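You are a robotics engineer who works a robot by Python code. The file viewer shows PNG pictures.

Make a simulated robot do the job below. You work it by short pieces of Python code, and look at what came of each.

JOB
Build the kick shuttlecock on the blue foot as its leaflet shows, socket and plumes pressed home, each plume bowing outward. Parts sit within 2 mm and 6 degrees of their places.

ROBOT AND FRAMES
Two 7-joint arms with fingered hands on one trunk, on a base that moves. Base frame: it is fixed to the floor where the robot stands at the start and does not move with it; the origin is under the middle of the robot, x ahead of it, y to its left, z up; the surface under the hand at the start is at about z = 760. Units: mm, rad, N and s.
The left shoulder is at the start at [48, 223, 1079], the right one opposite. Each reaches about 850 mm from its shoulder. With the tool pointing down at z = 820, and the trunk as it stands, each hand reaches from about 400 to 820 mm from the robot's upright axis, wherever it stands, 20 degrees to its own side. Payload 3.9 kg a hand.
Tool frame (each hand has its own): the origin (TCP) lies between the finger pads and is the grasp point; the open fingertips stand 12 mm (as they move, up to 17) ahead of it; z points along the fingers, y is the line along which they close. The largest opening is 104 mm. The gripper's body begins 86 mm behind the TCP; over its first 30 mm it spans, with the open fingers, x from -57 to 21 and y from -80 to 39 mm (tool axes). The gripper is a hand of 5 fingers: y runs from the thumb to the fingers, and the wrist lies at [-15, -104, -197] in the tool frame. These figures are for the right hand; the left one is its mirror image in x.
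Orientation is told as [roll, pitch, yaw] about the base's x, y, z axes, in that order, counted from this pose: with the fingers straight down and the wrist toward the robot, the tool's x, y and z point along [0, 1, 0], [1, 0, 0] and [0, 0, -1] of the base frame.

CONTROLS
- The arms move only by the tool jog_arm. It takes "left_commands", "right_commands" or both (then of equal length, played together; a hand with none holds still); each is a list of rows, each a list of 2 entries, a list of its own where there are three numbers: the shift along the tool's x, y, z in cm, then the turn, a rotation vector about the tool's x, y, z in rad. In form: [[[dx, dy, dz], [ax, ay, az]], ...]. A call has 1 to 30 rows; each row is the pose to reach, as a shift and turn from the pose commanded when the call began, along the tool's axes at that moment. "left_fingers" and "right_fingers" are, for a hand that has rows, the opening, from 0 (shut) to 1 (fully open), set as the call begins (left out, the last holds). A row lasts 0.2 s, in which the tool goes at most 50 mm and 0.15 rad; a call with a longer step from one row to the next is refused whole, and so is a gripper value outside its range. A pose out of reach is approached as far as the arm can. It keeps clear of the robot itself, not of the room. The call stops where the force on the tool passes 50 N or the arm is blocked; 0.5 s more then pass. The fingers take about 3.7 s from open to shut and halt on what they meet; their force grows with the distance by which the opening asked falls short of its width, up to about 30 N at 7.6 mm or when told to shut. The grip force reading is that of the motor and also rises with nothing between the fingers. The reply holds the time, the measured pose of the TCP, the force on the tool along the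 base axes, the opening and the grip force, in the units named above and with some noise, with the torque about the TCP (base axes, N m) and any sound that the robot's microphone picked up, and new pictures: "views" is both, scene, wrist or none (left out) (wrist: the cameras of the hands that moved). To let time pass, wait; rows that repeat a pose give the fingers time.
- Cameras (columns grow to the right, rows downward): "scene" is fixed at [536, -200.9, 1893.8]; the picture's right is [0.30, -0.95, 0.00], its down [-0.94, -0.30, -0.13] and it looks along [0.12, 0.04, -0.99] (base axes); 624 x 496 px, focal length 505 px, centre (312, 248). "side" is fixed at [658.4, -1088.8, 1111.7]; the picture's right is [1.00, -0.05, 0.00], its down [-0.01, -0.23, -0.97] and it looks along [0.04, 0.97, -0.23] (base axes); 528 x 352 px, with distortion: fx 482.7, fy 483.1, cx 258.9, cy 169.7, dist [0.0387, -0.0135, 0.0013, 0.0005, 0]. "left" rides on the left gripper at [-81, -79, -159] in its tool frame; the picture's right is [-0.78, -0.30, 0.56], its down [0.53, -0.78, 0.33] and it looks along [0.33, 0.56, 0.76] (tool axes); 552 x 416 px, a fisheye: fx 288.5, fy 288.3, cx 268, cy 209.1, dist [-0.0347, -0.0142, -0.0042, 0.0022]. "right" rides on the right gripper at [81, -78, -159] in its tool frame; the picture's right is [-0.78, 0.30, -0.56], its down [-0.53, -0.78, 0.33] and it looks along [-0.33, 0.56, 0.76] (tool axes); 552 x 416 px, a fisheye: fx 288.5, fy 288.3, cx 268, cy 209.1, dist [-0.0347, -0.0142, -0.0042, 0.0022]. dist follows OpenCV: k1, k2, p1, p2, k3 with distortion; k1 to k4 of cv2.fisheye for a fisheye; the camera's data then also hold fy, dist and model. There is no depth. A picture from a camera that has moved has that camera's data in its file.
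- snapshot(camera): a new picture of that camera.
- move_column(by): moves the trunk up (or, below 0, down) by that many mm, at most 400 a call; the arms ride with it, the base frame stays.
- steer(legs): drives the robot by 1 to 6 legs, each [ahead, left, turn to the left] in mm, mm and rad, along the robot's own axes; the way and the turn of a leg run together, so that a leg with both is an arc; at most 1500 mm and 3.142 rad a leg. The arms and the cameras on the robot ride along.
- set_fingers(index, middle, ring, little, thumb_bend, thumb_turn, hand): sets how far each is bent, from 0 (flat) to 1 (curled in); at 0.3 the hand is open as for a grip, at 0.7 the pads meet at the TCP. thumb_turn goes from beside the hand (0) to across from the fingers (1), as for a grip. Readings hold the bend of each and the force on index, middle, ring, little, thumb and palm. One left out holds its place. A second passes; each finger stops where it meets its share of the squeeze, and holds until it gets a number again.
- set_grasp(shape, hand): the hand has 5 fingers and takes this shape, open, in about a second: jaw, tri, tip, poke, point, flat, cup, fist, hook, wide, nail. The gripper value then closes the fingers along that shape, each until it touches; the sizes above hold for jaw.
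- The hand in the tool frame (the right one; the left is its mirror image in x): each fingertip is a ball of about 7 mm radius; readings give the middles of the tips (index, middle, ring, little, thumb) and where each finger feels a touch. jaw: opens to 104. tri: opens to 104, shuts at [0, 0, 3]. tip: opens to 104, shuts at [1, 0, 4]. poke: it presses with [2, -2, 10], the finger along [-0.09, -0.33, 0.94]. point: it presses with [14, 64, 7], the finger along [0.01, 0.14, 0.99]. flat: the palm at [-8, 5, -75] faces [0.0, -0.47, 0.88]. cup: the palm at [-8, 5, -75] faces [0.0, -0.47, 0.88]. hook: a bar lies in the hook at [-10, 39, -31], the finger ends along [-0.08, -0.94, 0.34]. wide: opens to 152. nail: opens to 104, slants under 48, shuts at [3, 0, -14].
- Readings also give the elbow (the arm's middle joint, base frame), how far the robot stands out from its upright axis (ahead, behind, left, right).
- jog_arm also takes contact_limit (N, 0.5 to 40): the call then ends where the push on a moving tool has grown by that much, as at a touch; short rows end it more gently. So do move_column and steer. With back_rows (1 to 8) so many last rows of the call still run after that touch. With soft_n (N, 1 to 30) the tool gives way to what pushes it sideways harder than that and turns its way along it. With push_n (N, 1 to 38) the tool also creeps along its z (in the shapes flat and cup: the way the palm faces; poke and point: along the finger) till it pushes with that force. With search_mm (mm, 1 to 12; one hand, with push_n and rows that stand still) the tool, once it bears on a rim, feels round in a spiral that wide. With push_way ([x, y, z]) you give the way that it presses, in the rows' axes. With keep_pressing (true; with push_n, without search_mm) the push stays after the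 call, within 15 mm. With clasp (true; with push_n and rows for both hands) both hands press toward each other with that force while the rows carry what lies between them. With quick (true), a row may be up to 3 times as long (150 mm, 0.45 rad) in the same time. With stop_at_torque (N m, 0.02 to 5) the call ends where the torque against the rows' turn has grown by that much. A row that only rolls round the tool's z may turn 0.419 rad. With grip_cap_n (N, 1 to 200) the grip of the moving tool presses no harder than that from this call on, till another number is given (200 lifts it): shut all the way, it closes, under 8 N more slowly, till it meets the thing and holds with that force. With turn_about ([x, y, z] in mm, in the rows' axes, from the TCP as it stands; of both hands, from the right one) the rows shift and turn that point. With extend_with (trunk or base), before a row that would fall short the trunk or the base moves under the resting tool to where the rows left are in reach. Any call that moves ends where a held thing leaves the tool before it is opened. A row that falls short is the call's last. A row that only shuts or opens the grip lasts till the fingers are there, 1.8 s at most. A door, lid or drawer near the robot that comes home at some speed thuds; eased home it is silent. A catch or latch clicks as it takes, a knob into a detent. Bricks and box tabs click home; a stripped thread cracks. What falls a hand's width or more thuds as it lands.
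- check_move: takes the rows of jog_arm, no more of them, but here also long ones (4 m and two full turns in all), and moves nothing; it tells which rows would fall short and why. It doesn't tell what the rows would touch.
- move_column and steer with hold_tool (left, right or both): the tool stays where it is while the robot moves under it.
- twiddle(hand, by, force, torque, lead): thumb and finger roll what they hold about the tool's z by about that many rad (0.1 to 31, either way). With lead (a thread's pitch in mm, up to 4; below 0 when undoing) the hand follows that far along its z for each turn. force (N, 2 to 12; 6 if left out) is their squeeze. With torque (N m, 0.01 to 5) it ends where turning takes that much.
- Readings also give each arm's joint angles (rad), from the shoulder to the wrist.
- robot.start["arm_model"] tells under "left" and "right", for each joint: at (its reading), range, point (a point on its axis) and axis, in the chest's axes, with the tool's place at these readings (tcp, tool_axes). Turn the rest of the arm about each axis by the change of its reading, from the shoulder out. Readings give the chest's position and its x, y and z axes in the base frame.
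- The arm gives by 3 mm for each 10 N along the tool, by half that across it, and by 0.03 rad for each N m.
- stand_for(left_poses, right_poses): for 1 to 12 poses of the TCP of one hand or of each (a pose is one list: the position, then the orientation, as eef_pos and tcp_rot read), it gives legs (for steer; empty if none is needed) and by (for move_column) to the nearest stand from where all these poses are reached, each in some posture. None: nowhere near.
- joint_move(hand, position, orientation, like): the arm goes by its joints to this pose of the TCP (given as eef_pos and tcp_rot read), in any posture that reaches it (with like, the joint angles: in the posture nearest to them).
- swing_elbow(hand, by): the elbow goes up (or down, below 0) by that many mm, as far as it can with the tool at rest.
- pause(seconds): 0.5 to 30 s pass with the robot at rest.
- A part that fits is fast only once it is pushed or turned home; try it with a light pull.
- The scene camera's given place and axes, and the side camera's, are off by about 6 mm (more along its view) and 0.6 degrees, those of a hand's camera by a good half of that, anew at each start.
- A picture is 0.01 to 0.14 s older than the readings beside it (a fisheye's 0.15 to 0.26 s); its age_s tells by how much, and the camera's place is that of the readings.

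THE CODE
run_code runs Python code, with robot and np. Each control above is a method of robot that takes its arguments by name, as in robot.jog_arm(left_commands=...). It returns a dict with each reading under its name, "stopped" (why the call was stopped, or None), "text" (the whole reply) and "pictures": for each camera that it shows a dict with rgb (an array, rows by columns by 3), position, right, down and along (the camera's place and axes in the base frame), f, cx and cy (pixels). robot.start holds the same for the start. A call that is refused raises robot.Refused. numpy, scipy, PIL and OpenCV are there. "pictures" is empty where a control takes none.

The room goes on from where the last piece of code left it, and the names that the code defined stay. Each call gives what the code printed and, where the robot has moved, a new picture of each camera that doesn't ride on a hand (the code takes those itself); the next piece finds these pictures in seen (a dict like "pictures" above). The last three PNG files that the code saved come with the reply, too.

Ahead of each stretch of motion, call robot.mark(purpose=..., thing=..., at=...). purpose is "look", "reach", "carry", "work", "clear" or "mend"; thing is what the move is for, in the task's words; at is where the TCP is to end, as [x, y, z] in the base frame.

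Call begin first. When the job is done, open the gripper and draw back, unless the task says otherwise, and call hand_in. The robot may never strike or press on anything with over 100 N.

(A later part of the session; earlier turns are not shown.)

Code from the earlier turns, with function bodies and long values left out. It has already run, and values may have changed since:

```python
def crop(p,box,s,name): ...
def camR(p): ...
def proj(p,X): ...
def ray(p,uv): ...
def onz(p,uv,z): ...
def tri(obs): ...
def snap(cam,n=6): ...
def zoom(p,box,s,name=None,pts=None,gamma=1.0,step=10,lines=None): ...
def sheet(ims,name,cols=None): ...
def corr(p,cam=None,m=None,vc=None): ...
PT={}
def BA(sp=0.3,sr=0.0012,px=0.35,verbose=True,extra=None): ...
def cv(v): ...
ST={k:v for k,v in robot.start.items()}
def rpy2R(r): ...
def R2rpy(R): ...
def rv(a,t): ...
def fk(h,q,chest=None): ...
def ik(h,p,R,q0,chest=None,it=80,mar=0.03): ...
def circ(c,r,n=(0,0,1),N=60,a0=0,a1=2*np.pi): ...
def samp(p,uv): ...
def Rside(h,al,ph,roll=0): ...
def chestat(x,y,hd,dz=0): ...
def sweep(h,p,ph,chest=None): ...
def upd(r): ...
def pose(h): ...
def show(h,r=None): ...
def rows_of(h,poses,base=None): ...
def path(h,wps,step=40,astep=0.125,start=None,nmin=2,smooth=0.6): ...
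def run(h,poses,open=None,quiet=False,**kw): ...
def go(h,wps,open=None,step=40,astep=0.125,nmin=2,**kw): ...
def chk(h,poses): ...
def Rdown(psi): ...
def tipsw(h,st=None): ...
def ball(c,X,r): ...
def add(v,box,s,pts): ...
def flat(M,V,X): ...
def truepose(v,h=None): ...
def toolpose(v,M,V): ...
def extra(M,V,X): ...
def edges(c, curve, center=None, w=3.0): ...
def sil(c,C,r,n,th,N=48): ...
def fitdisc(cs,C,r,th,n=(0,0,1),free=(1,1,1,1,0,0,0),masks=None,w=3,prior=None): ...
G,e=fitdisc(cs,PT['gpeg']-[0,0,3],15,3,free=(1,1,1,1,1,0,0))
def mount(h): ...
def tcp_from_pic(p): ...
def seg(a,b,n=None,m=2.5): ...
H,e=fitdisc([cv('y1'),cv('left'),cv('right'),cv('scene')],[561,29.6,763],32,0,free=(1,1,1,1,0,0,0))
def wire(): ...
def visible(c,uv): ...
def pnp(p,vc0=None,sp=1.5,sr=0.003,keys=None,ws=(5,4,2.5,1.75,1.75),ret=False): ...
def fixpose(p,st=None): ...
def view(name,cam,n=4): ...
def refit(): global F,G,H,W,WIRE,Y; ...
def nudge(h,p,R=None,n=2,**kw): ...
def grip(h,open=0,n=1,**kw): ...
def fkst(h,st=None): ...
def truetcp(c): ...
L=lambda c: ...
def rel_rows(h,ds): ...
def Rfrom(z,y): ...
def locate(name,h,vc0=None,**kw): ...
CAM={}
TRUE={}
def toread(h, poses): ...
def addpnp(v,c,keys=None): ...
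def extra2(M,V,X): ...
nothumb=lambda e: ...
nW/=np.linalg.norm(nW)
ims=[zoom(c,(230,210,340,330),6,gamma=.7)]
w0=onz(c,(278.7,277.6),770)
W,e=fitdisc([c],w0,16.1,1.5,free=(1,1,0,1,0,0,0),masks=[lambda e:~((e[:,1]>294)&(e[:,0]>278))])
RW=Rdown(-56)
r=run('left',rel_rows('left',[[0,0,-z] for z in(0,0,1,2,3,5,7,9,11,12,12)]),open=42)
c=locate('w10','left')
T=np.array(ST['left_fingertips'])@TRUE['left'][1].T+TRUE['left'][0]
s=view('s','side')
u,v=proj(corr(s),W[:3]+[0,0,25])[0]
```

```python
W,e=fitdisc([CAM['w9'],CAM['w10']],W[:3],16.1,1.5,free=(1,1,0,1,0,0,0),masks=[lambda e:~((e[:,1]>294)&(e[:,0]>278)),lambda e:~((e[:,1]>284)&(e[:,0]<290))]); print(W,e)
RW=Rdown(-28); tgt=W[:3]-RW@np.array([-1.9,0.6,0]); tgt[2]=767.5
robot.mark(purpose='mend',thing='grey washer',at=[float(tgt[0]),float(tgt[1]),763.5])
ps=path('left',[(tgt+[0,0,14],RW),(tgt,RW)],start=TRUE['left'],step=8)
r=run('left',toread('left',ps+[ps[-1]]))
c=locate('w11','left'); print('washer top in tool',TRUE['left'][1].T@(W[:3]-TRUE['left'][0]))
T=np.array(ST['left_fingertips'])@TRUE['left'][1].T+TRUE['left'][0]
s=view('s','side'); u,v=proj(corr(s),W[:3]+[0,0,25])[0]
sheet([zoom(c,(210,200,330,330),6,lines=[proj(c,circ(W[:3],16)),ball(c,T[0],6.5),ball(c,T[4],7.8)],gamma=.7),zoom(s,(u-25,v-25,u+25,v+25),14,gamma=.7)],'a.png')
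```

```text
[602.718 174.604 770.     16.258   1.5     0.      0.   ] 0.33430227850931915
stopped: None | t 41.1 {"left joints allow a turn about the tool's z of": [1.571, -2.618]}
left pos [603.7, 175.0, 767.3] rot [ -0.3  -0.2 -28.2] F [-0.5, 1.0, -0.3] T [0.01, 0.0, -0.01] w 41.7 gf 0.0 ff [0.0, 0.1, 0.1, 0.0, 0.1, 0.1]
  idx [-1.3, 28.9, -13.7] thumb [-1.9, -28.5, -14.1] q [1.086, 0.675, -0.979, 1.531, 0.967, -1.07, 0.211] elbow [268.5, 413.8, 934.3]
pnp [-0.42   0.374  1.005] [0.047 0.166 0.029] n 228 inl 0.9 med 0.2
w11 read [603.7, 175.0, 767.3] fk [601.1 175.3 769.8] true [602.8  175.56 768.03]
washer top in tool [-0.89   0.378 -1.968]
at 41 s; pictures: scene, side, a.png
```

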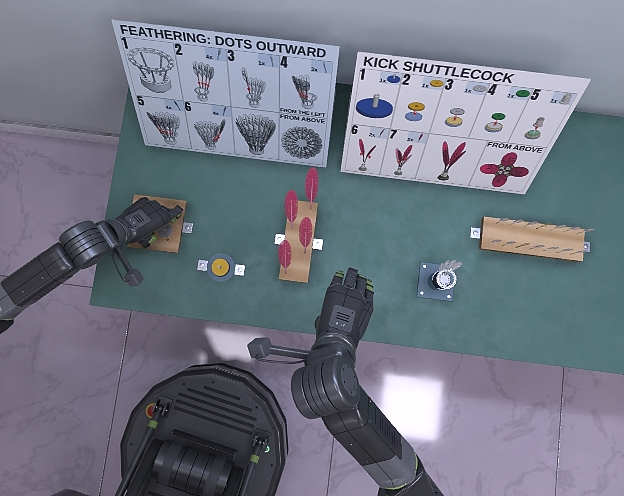

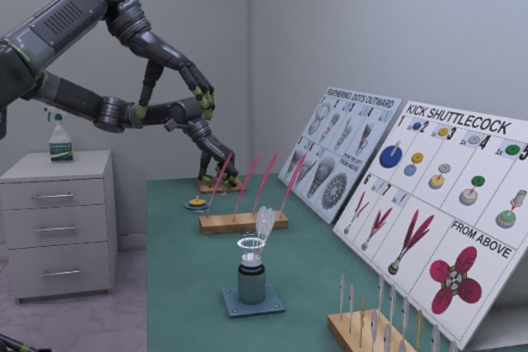

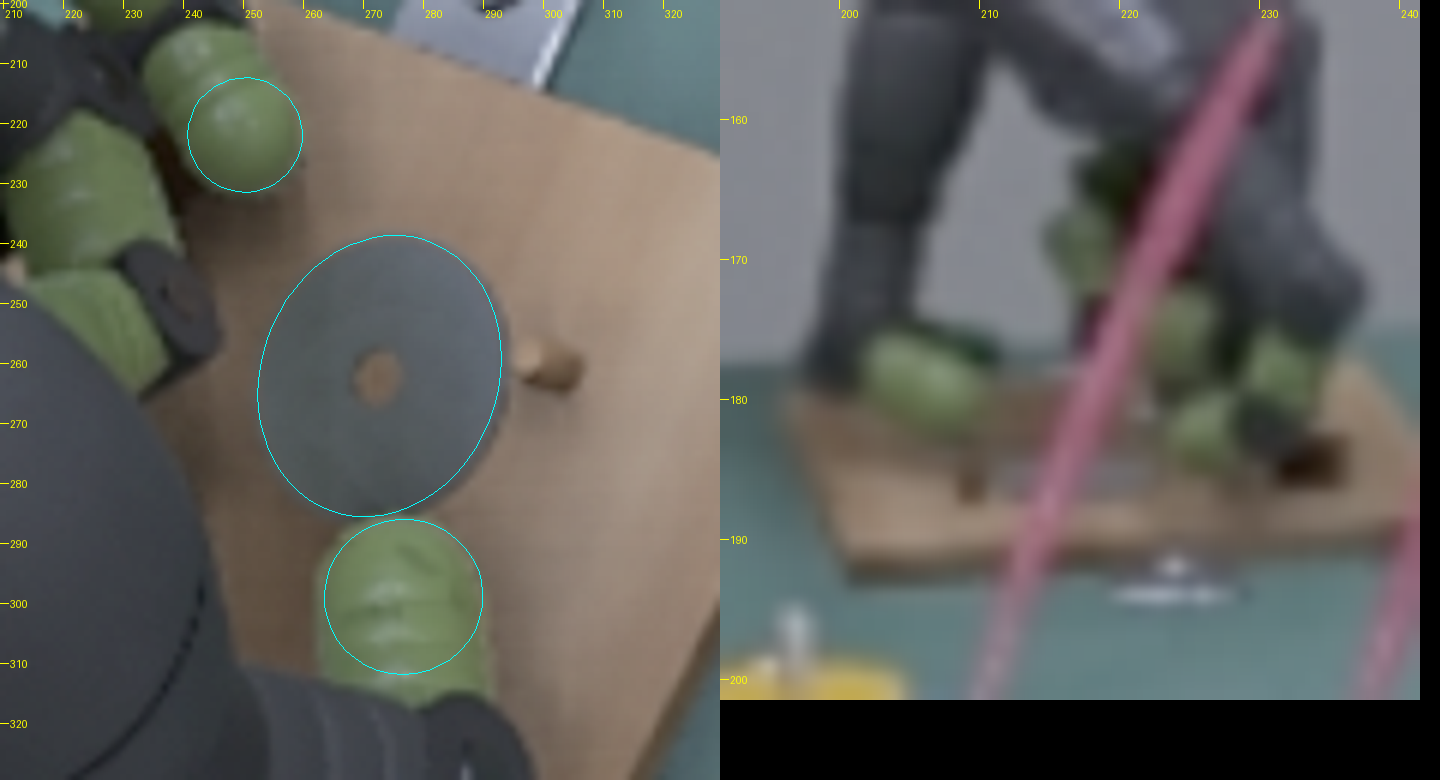

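```python
Z=[[0,0,0],[0,0,0]]
r=upd(robot.jog_arm(left_commands=[[[0.08,0,0.2],[0,0,0]]]*5,push_n=3)); show('left',r)
r=upd(robot.jog_arm(left_commands=[Z]*3,left_fingers=0.0,grip_cap_n=5,push_n=3)); show('left',r)
c=locate('w12','left'); print('washer top in tool',TRUE['left'][1].T@(W[:3]-TRUE['left'][0]))
s=view('s','side'); u,v=proj(corr(s),W[:3]+[0,0,25])[0]
sheet([zoom(c,(210,200,330,330),6,lines=[proj(c,circ(W[:3],16))],gamma=.7),zoom(s,(u-25,v-25,u+25,v+25),14,gamma=.7)],'a.png')
```

```text
stopped: None | t 42.3 {'left_mean force': [0.07, 0.32, 1.02], 'left_touch': [[-4.5, 24.6, -5.8], None, None, None, [2.5, -22.0, -7.4]], 'right_mean force': [0.02, -0.15, -0.19], "left joints allow a turn about the tool's z of": [1.571, -2.618]}
left pos [603.7, 176.0, 761.6] rot [ -0.3  -0.3 -28.2] F [-0.1, 0.7, 2.9] T [-0.02, -0.02, -0.03] w 41.5 gf 0.0 ff [1.3, 0.1, 0.0, 0.0, 1.7, 0.1]
  idx [-1.3, 28.9, -13.7] thumb [-0.6, -28.8, -15.3] q [1.075, 0.672, -0.981, 1.522, 0.962, -1.056, 0.208] elbow [271.0, 411.6, 932.8]
stopped: None | t 44.2 {'left_mean force': [-0.42, 0.36, 2.97], 'left_touch': [[-0.6, 15.5, -7.3], None, None, None, [0.6, -17.5, -7.2]], 'right_mean force': [-0.15, 0.13, 0.11], "left joints allow a turn about the tool's z of": [1.571, -2.618]}
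left pos [602.3, 175.5, 760.1] rot [ -0.3  -0.2 -28.2] F [-1.0, 0.4, 2.3] T [0.01, -0.03, -0.02] w 26.2 gf 4.5 ff [8.4, 0.1, 0.0, 0.1, 7.4, 0.0]
  idx [-3.5, 20.2, -13.9] thumb [-1.8, -22.7, -14.8] q [1.075, 0.674, -0.979, 1.522, 0.963, -1.056, 0.206] elbow [271.0, 411.6, 932.8]
pnp [1.214 1.435 1.887] [0.038 0.116 0.04 ] n 222 inl 0.88 med 0.17
w12 read [602.3, 175.5, 760.1] fk [601.6 177.3 763.3] true [603.17 177.12 761.8 ]
washer top in tool [-2.471  0.796 -8.19 ]
at 44 s; pictures: scene, side, a.png
```

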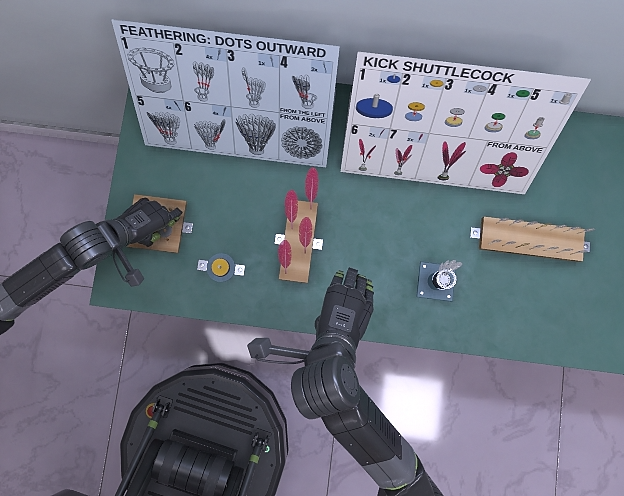

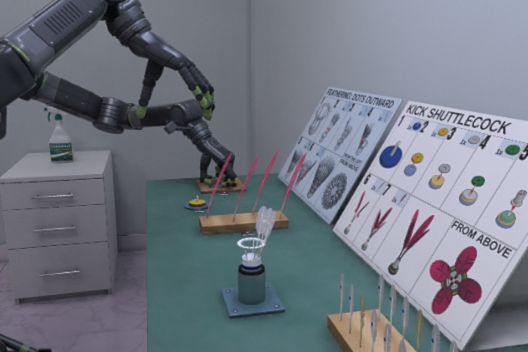

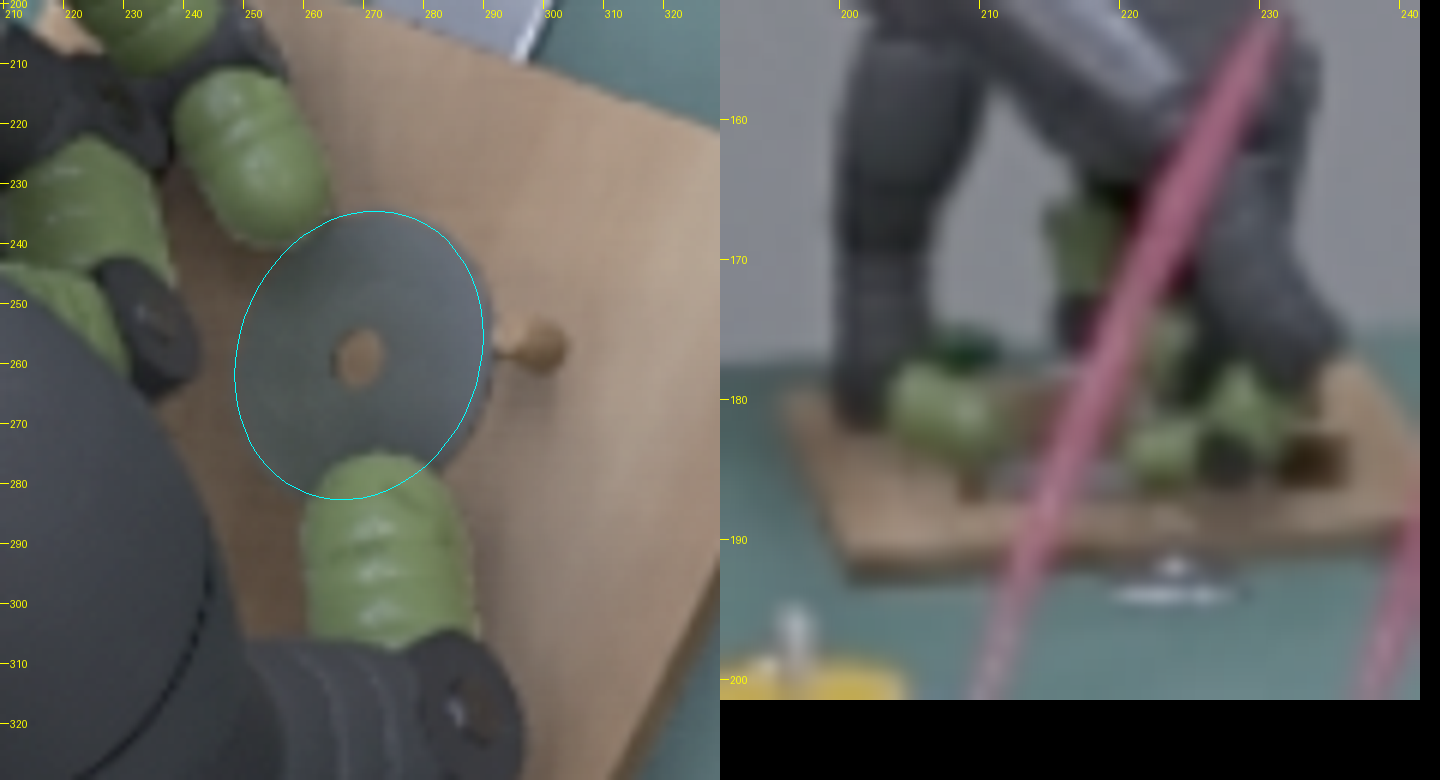

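```python
relW=TRUE['left'][1].T@(W[:3]-TRUE['left'][0])
robot.mark(purpose='carry',thing='grey washer',at=[561.5,31,767])
r=run('left',rel_rows('left',[[0,0,z] for z in(3,8,16,24,31,34)]))
c=locate('w13','left'); tp,tR=TRUE['left']; D=tp+tR@relW
s=view('s','side'); u,v=proj(corr(s),W[:3]+[0,0,25])[0]
sheet([zoom(c,(210,200,330,330),6,lines=[proj(c,circ(D,16))],gamma=.7),zoom(s,(u-25,v-25,u+25,v+25),14,gamma=.7)],'a.png')
```

```text
stopped: None | t 45.7 {'left_touch': [[0.5, 15.0, -7.5], None, None, None, [1.1, -16.7, -7.9]], "left joints allow a turn about the tool's z of": [1.571, -2.618]}
left pos [602.4, 175.9, 792.7] rot [ -0.3  -0.2 -28.2] F [-0.1, -0.1, -1.3] T [-0.02, 0.01, 0.02] w 26.3 gf 4.9 ff [5.8, 0.0, 0.0, 0.1, 5.8, 0.1]
  idx [-3.2, 20.3, -12.4] thumb [-1.7, -21.8, -14.6] q [1.119, 0.684, -0.96, 1.56, 0.99, -1.126, 0.22] elbow [278.1, 417.0, 945.1]
pnp [ 1.01   0.195 -1.893] [ 0.044  0.066 -0.052] n 290 inl 0.92 med 0.2
w13 read [602.4, 175.9, 792.7] fk [600.3 176.6 794. ] true [603.26 176.12 790.71]
at 46 s; pictures: scene, side, a.png
```

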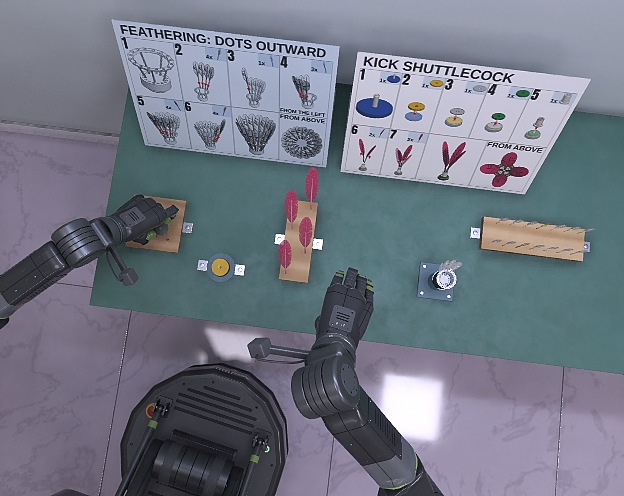

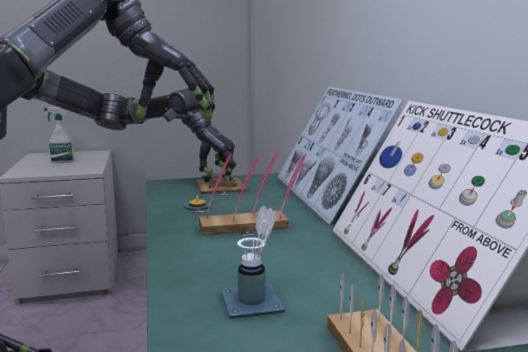

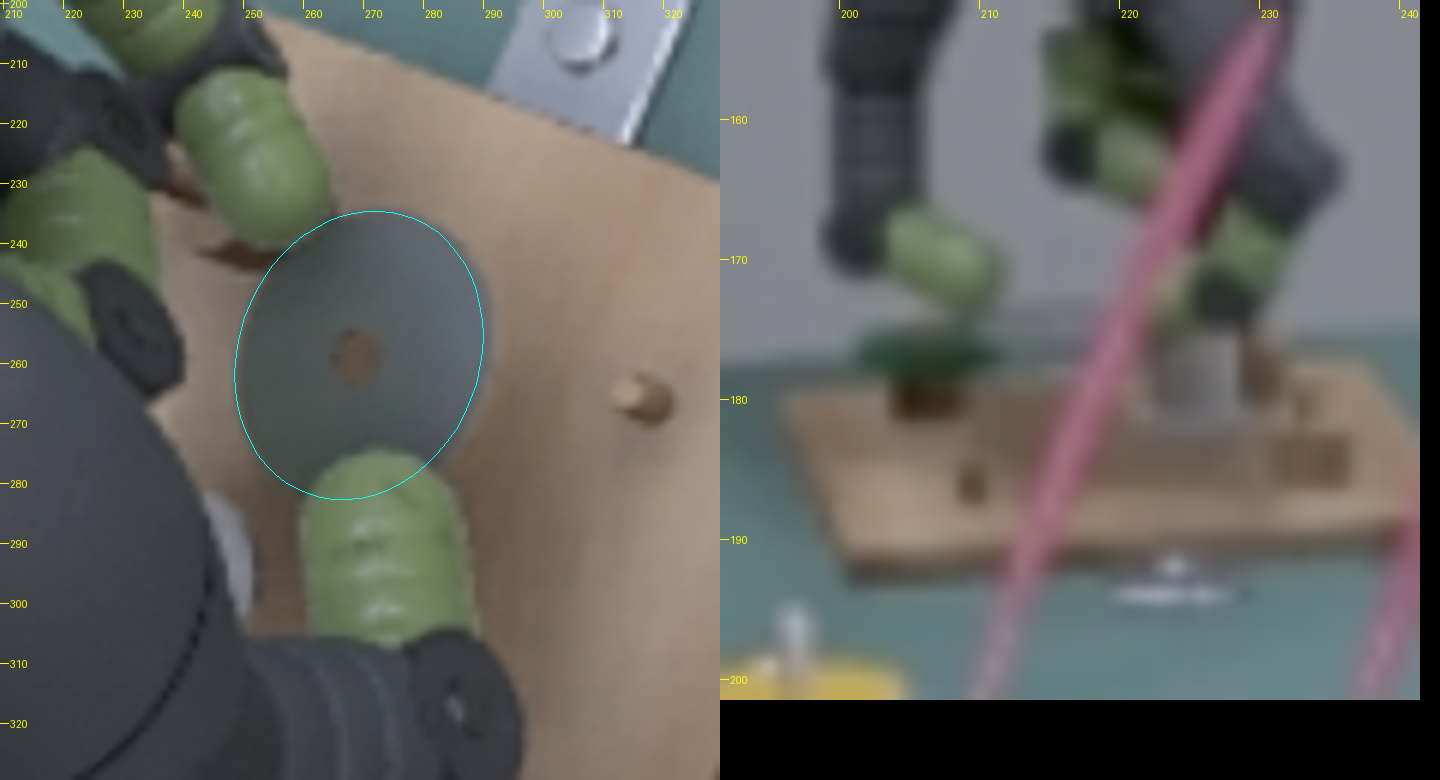

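```python
POST=(PT['postT']+[0,0,0]).copy(); POST[:2]=(PT['postT'][:2]+H[:2])/2; print(POST)
tgt=POST+[0,0,6]-RW@relW; TRUE['left']=(np.array([603.3,176.1,793.5]),TRUE['left'][1]); tp=TRUE['left'][0]
ps=path('left',[(tp+[-5,-20,10],RW),(tgt+[3,12,14],RW),(tgt,RW)],start=TRUE['left'],step=26)
r=run('left',toread('left',ps+[ps[-1]]*2))
def overpost(name,rel,r_,hole=3.2):
    c=locate(name,'left'); tp,tR=TRUE['left']; D=tp+tR@rel; print('part',D,'offset to post',POST-D)
    CR=pnp(view(name+'r','right')); CAM[name+'r']=CR; u,v=proj(CR,D)[0]
    L=lambda c:[proj(c,circ(D,r_)),proj(c,circ(D,hole)),proj(c,circ([POST[0],POST[1],771.7],19)),proj(c,circ(POST,3))]
    sheet([zoom(c,(235,220,325,310),9,lines=L(c),gamma=.7),zoom(CR,(u-25,v-20,u+25,v+30),16,lines=L(CR),gamma=.7)],'a.png')
    return D
D=overpost('w14',relW,16)
```

```text
[561.09   28.588 787.637]
stopped: None | t 47.8 {'left_mean force': [0.35, -0.1, -0.76], 'left_touch': [[1.5, 14.6, -7.4], None, None, None, [1.6, -17.4, -6.7]], 'right_mean force': [-0.38, -0.46, 0.05], "left joints allow a turn about the tool's z of": [1.92, -2.443]}
left pos [561.1, 31.7, 787.5] rot [ -0.1   0.2 -28.1] F [-0.2, -0.4, -0.2] T [0.03, -0.02, 0.02] w 25.9 gf 5.6 ff [5.5, 0.0, 0.0, 0.0, 5.6, 0.0]
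  idx [-3.2, 20.3, -12.4] thumb [-1.3, -22.4, -14.2] q [1.133, 0.419, -1.079, 1.656, 0.723, -1.265, 0.565] elbow [312.7, 339.6, 923.0]
pnp [ 1.411 -0.356 -1.033] [ 0.047 -0.012  0.085] n 268 inl 0.88 med 0.15
w14 read [561.1, 31.7, 787.5] fk [561.2  31.7 787.8] true [562.49  31.63 786.52]
part [562.064  29.07  794.709] offset to post [-0.974 -0.482 -7.072]
pnp [-1.288 -0.298 -1.149] [-0.067  0.109 -0.042] n 294 inl 0.84 med 0.13
at 48 s; pictures: scene, side, a.png
```

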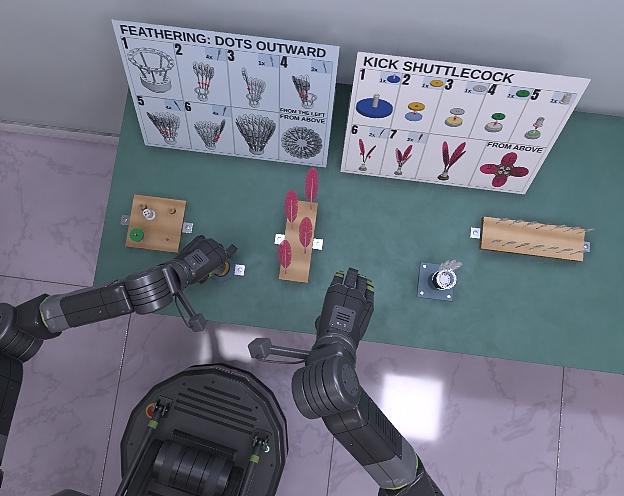

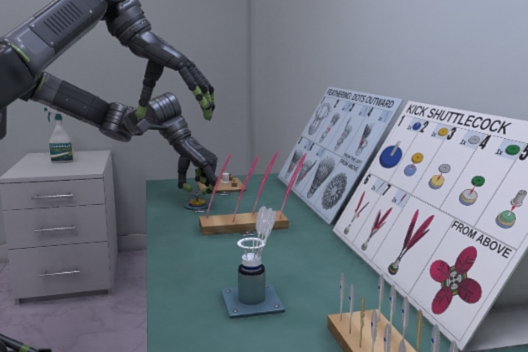

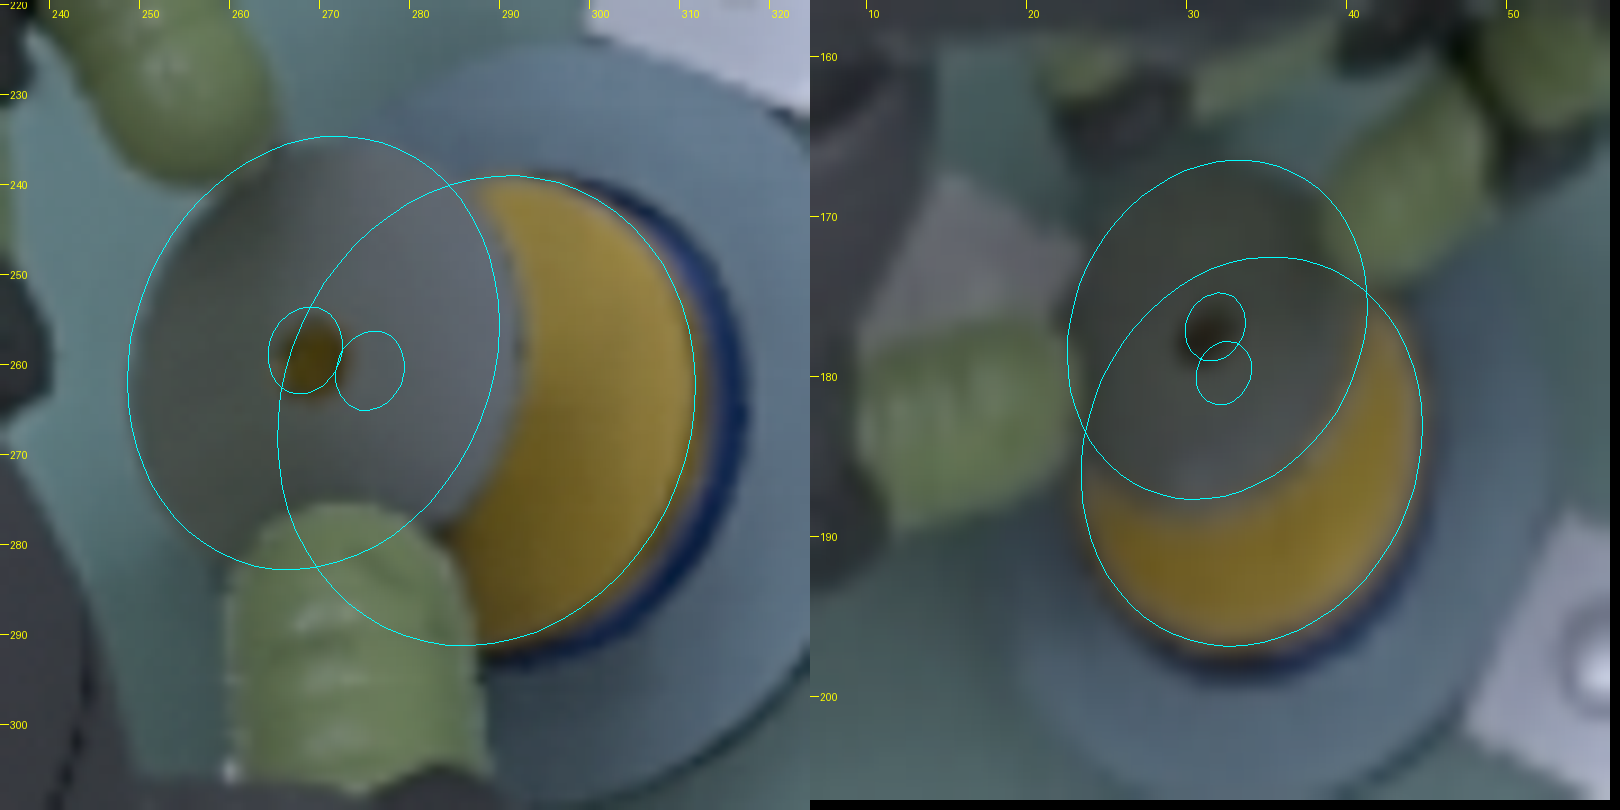

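```python
c=CAM['w14']; Dm,e=tri([(c,np.array([269.5,259.8])),(CAM['w14r'],np.array([31.5,177.5]))]); D2=onz(c,(269.5,259.8),D[2]-1.2); print(Dm,e,D2)
d=POST-(Dm+2*D2)/3; d[2]=0; print(d)
r=run('left',rel_rows('left',[d+[0,0,-z] for z in(1.5,3,4.2,5.4,6.6,8,10,13,16.5,19,20.5,21.3)]),contact_limit=2.5)
c=locate('w15','left'); s=view('s','side'); u,v=proj(corr(s),POST)[0]
sheet([zoom(c,(235,220,325,310),8,gamma=.7),zoom(s,(u-25,v-25,u+25,v+25),14,gamma=.7)],'a.png')
```

```text
[561.386  29.46  793.697] [array([ 0.07, -0.02]), array([-0.01, -0.03])] [561.551  29.542 793.509]
[-0.406 -0.927  0.   ]
stopped: stopped in row 12 (left hand): the force on the tool changed by as much as was asked; the commanded pose now lies on the row's line, as far along as the tool got | t 51.6 {'left_touch': [[-0.1, 15.5, -7.2], None, None, None, [1.0, -17.0, -7.5]], "left joints allow a turn about the tool's z of": [1.92, -1.396], 'stopped in row 12 (left hand)': "the force on the tool changed by as much as was asked; the commanded pose now lies on the row's line, as far along as the tool got"}
left pos [561.8, 29.5, 765.4] rot [ -0.1   0.2 -28.1] F [0.3, 0.6, 1.4] T [0.01, -0.02, -0.03] w 25.9 gf 5.0 ff [6.9, 0.0, 0.1, 0.0, 5.9, 0.0]
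  idx [-3.2, 20.3, -12.4] thumb [-1.3, -22.4, -14.2] q [1.096, 0.415, -1.091, 1.632, 0.693, -1.222, 0.559] elbow [304.9, 337.3, 909.6]
pnp [ 0.617  1.555 -0.629] [-0.004 -0.011  0.071] n 232 inl 0.87 med 0.14
w15 read [561.8, 29.5, 765.4] fk [560.7  31.1 765.3] true [562.4   31.17 764.79]
at 52 s; pictures: scene, side, a.png
```

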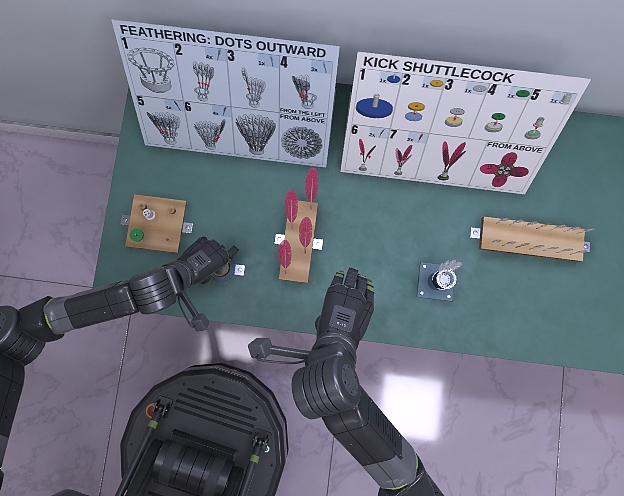

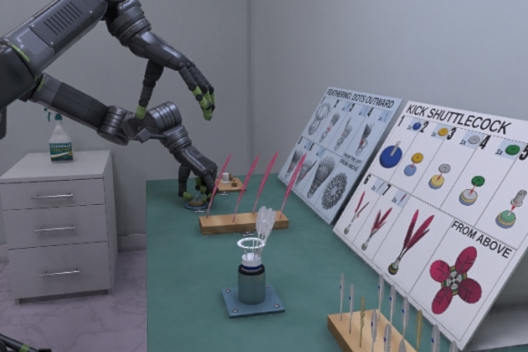

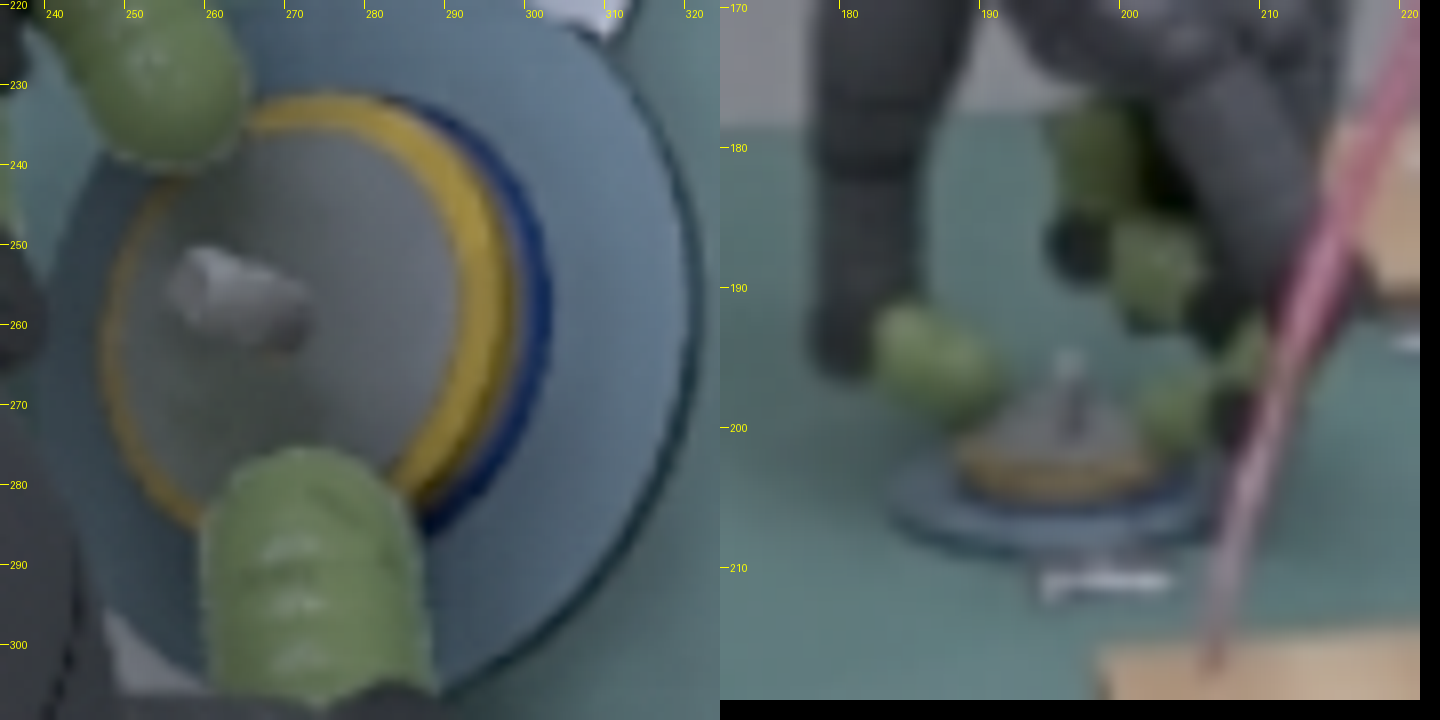

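```python
robot.mark(purpose='clear',thing='grey washer',at=[562,45,818])
r=grip('left',41,grip_cap_n=10)
p0,R=pose('left')
r=run('left',[(p0+[0,0,5],R)]+path('left',[(p0+[0,0,34],R),(p0+[1,15,55],R)],start=(p0+[0,0,5],R),step=25),quiet=True)
RG=Rdown(-40); relG=np.array([-0.8,1.1,0.2]); tgt=G[:3]-RG@relG
robot.mark(purpose='reach',thing='green disc',at=list(map(float,tgt)))
r=upd(robot.set_grasp(shape='tip',hand='left'))
ps=path('left',[(tgt+[0,-15,38],RG),(tgt+[0,0,22],RG)],step=22)
r=run('left',ps+[ps[-1]],open=42)
c=locate('g1','left'); print('green top in tool',TRUE['left'][1].T@(G[:3]-TRUE['left'][0]))
zoom(c,(0,0,552,416),2.5,'a.png',step=50,lines=[proj(c,circ(G[:3],15))])
```

```text
stopped: None | t 53.2 {'left_mean force': [0.08, -0.11, 0.41], 'right_mean force': [-0.16, -0.01, 0.14], "left joints allow a turn about the tool's z of": [1.92, -1.396]}
left pos [561.9, 29.6, 765.1] rot [ -0.1   0.2 -28.1] F [0.6, 0.7, 0.4] T [-0.02, 0.01, -0.02] w 41.3 gf 0.0 ff [0.1, 0.1, 0.0, 0.1, 0.0, 0.1]
  idx [-1.8, 28.4, -12.7] thumb [-0.9, -28.1, -15.2] q [1.096, 0.415, -1.091, 1.632, 0.693, -1.222, 0.559] elbow [304.9, 337.3, 909.6]
stopped: None | t 58.8 {"left joints allow a turn about the tool's z of": [1.92, -3.316]}
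left pos [571.5, 226.6, 807.3] rot [ -0.2  -0.2 -39.9] F [0.3, 0.5, -1.0] T [0.0, -0.01, -0.01] w 41.5 gf 0.1 ff [0.0, 0.0, 0.0, 0.0, 0.0, 0.0]
  idx [-0.5, 27.6, 4.6] thumb [0.8, -29.8, 2.8] q [1.079, 0.845, -0.887, 1.618, 1.243, -1.119, -0.112] elbow [241.5, 459.0, 953.5]
pnp [-0.374  2.016 -0.128] [0.191 0.039 0.01 ] n 291 inl 0.94 med 0.21
g1 read [571.5, 226.6, 807.3] fk [569.3 226.8 809.3] true [571.02 229.17 807.14]
green top in tool [-1.86   2.205 22.105]
at 59 s; pictures: scene, side, a.png
```

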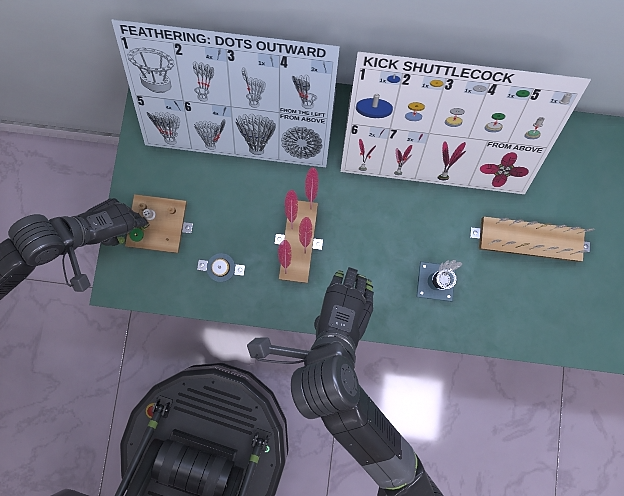

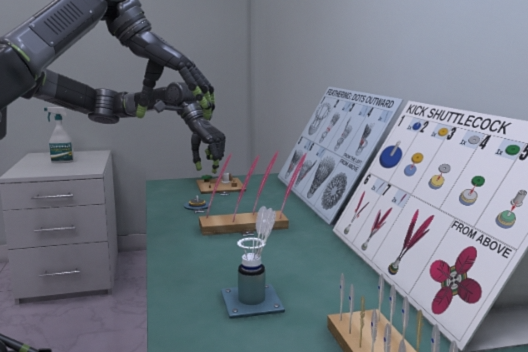

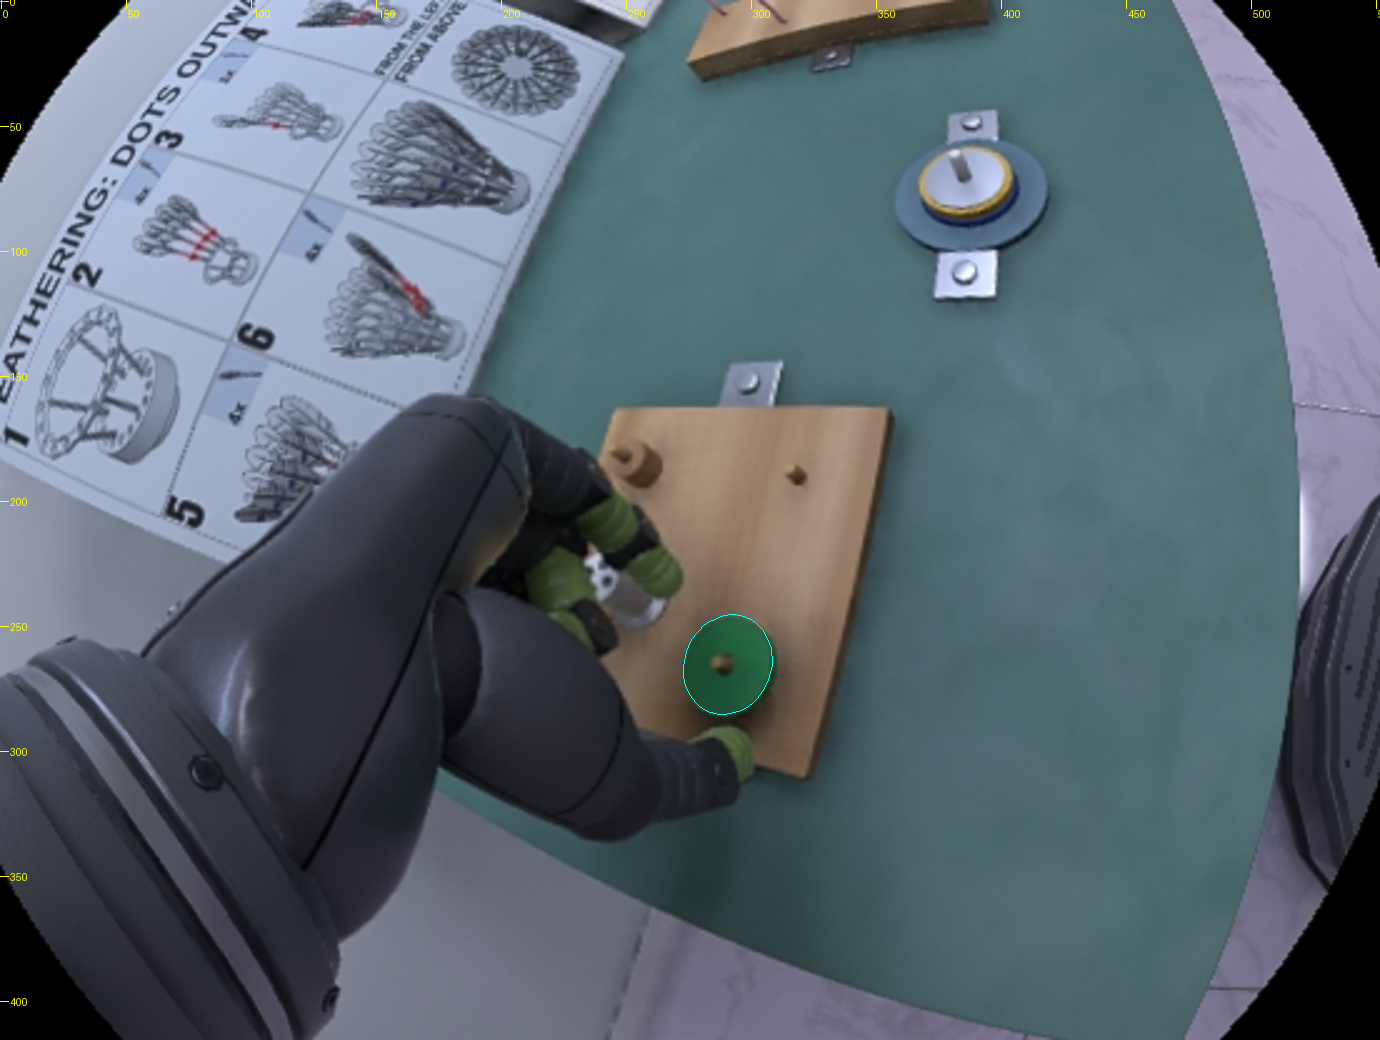

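```python
G2,e=fitdisc([CAM['g1'],cv('w1'),cv('y1')],G[:3],15,3.5,free=(1,1,1,1,1,0,0)); print(G2,e)
relG=np.array([-0.8,1.0,-0.3]); tgt=G[:3]-RG@relG
ps=path('left',[(tgt,RG)],start=TRUE['left'],step=9)
r=run('left',toread('left',ps+[ps[-1]]),open=36)
c=locate('g2','left'); print('green top in tool',TRUE['left'][1].T@(G[:3]-TRUE['left'][0]))
T=np.array(ST['left_fingertips'])@TRUE['left'][1].T+TRUE['left'][0]
zoom(c,(230,210,330,320),8,'a.png',lines=[proj(c,circ(G[:3],15)),proj(c,circ(G[:3]-[0,0,4],15)),ball(c,T[0],6.5),ball(c,T[4],7.8)],gamma=.7)
```

```text
[571.814 226.618 784.714  14.879   3.954   0.      0.   ] 0.4933885539718095
stopped: None | t 60.2 {"left joints allow a turn about the tool's z of": [1.92, -3.316]}
left pos [569.8, 225.6, 785.0] rot [ -0.3  -0.2 -39.9] F [0.4, -0.1, -0.7] T [-0.01, 0.0, -0.02] w 34.9 gf 0.1 ff [0.1, 0.0, 0.1, 0.1, 0.0, 0.0]
  idx [0.7, 25.0, 4.1] thumb [-0.4, -26.4, 2.7] q [1.04, 0.834, -0.895, 1.6, 1.222, -1.077, -0.126] elbow [238.6, 456.0, 944.2]
pnp [0.409 0.84  1.811] [ 0.171 -0.015 -0.014] n 255 inl 0.88 med 0.21
g2 read [569.8, 225.6, 785.0] fk [569.  225.3 786.6] true [570.25 226.89 786.88]
green top in tool [0.362 1.334 1.841]
at 60 s; pictures: scene, side, a.png
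```

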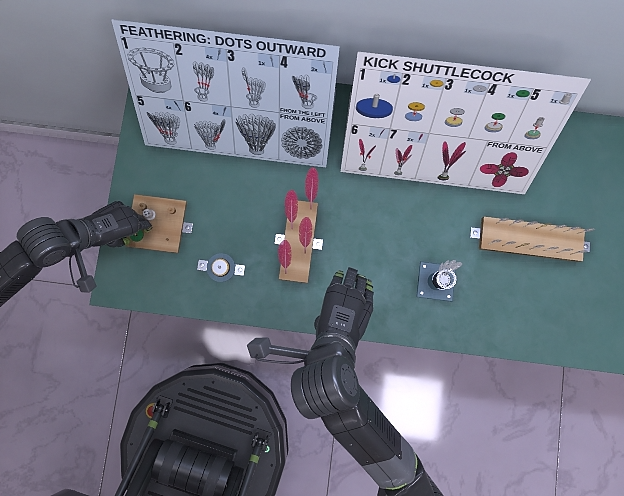

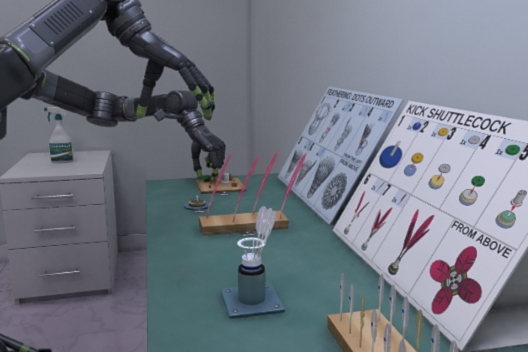

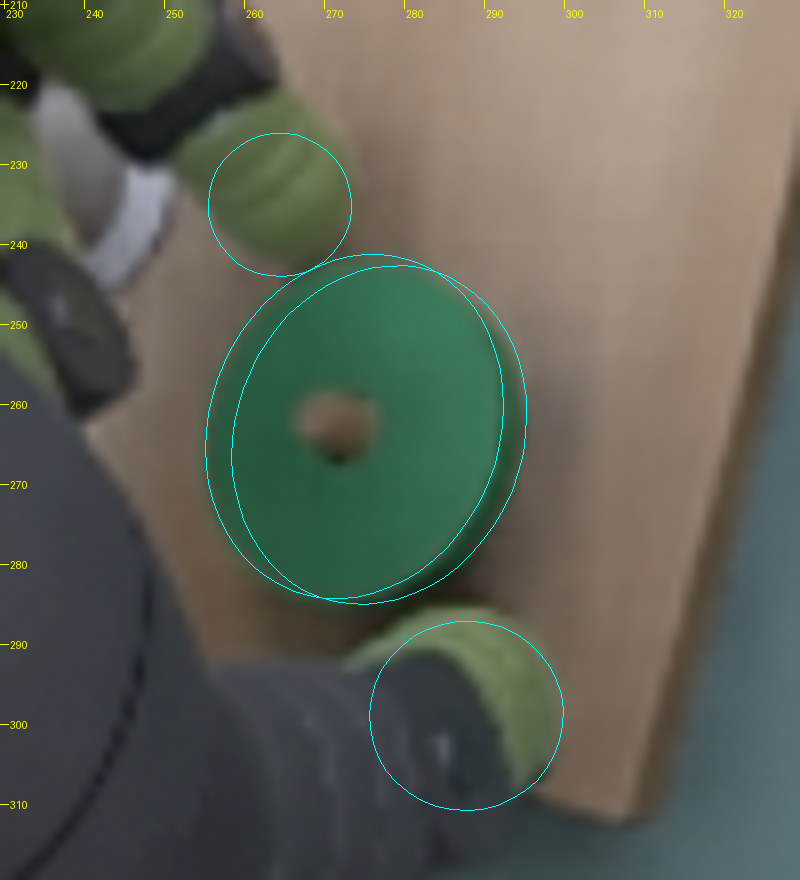

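```python
r=upd(robot.jog_arm(left_commands=[[[0.11,0.03,0.2],[0,0,0]]]))
r=grip('left',0,grip_cap_n=10)
c=locate('g3','left'); relG=TRUE['left'][1].T@(G[:3]-TRUE['left'][0]); print('green top in tool',relG)
zoom(c,(230,210,330,320),8,'a.png',lines=[proj(c,circ(G[:3],15))],gamma=.7)
```

```text
stopped: None | t 62.1 {'left_mean force': [-0.31, 0.56, -0.35], 'left_touch': [[-1.4, 7.0, 2.4], None, None, None, [0.3, -15.3, -1.1]], 'right_mean force': [0.21, 0.21, 0.04], "left joints allow a turn about the tool's z of": [1.92, -3.316]}
left pos [572.1, 225.7, 783.4] rot [ -0.2  -0.2 -39.9] F [-0.8, 0.5, -0.1] T [-0.03, -0.06, 0.01] w 20.1 gf 9.5 ff [6.8, 0.0, 0.1, 0.0, 7.9, 0.0]
  idx [-1.4, 12.5, 2.8] thumb [-0.2, -19.2, 3.4] q [1.038, 0.833, -0.895, 1.595, 1.22, -1.072, -0.129] elbow [237.8, 456.0, 944.8]
pnp [0.084 1.266 0.183] [0.152 0.08  0.037] n 247 inl 0.87 med 0.21
g3 read [572.1, 225.7, 783.4] fk [570.3 226.4 785.1] true [571.95 227.46 783.46]
green top in tool [-1.172  0.398 -1.572]
at 62 s; pictures: scene, side, a.png
```

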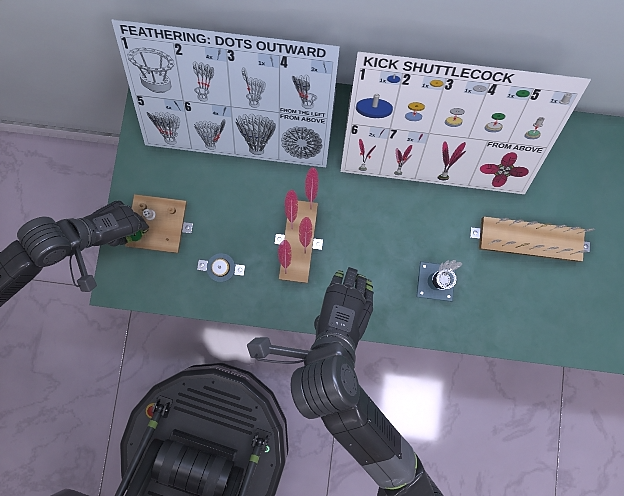

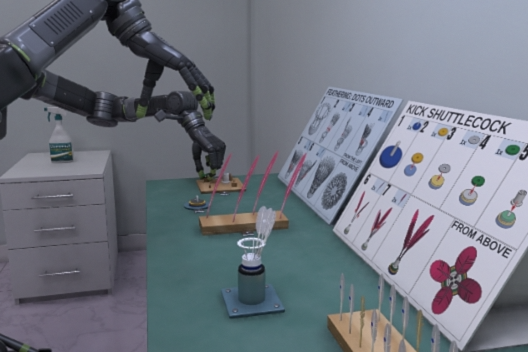

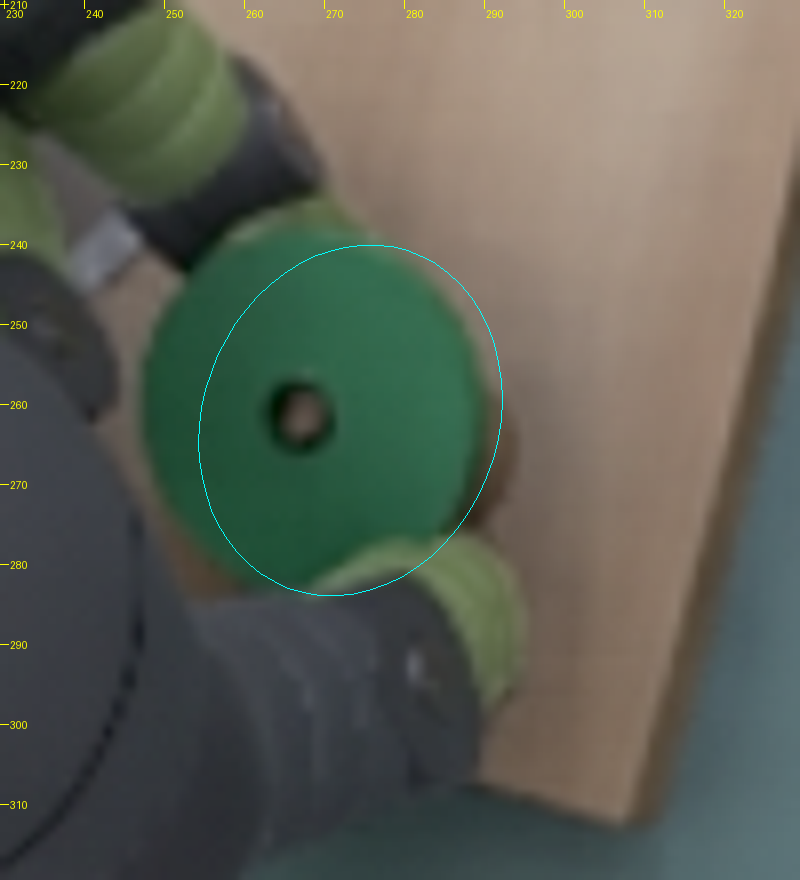

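```python
robot.mark(purpose='mend',thing='green disc',at=[572,227,786])
r=grip('left',37)
c=locate('g4','left'); print('green top in tool',TRUE['left'][1].T@(G[:3]-TRUE['left'][0]))
zoom(c,(230,210,330,320),8,'a.png',lines=[proj(c,circ(G[:3],15))],gamma=.7)
```

```text
stopped: None | t 63.7 {'left_mean force': [-0.27, 0.2, -0.37], 'right_mean force': [0.05, 0.05, -0.02], "left joints allow a turn about the tool's z of": [1.92, -3.316]}
left pos [572.6, 225.2, 784.4] rot [ -0.2  -0.2 -39.9] F [-0.2, 1.1, 0.1] T [0.03, -0.02, -0.02] w 36.5 gf 0.1 ff [0.0, 0.0, 0.1, 0.1, 0.1, 0.0]
  idx [0.1, 25.1, 3.1] thumb [-0.1, -26.2, 2.8] q [1.04, 0.831, -0.897, 1.595, 1.22, -1.073, -0.129] elbow [238.0, 455.2, 945.4]
pnp [-0.187  1.239  0.117] [0.142 0.074 0.006] n 250 inl 0.89 med 0.18
g4 read [572.6, 225.2, 784.4] fk [570.3 224.9 785.4] true [572.2  226.85 784.4 ]
green top in tool [-0.86  -0.188 -0.631]
at 64 s; pictures: scene, side, a.png
```

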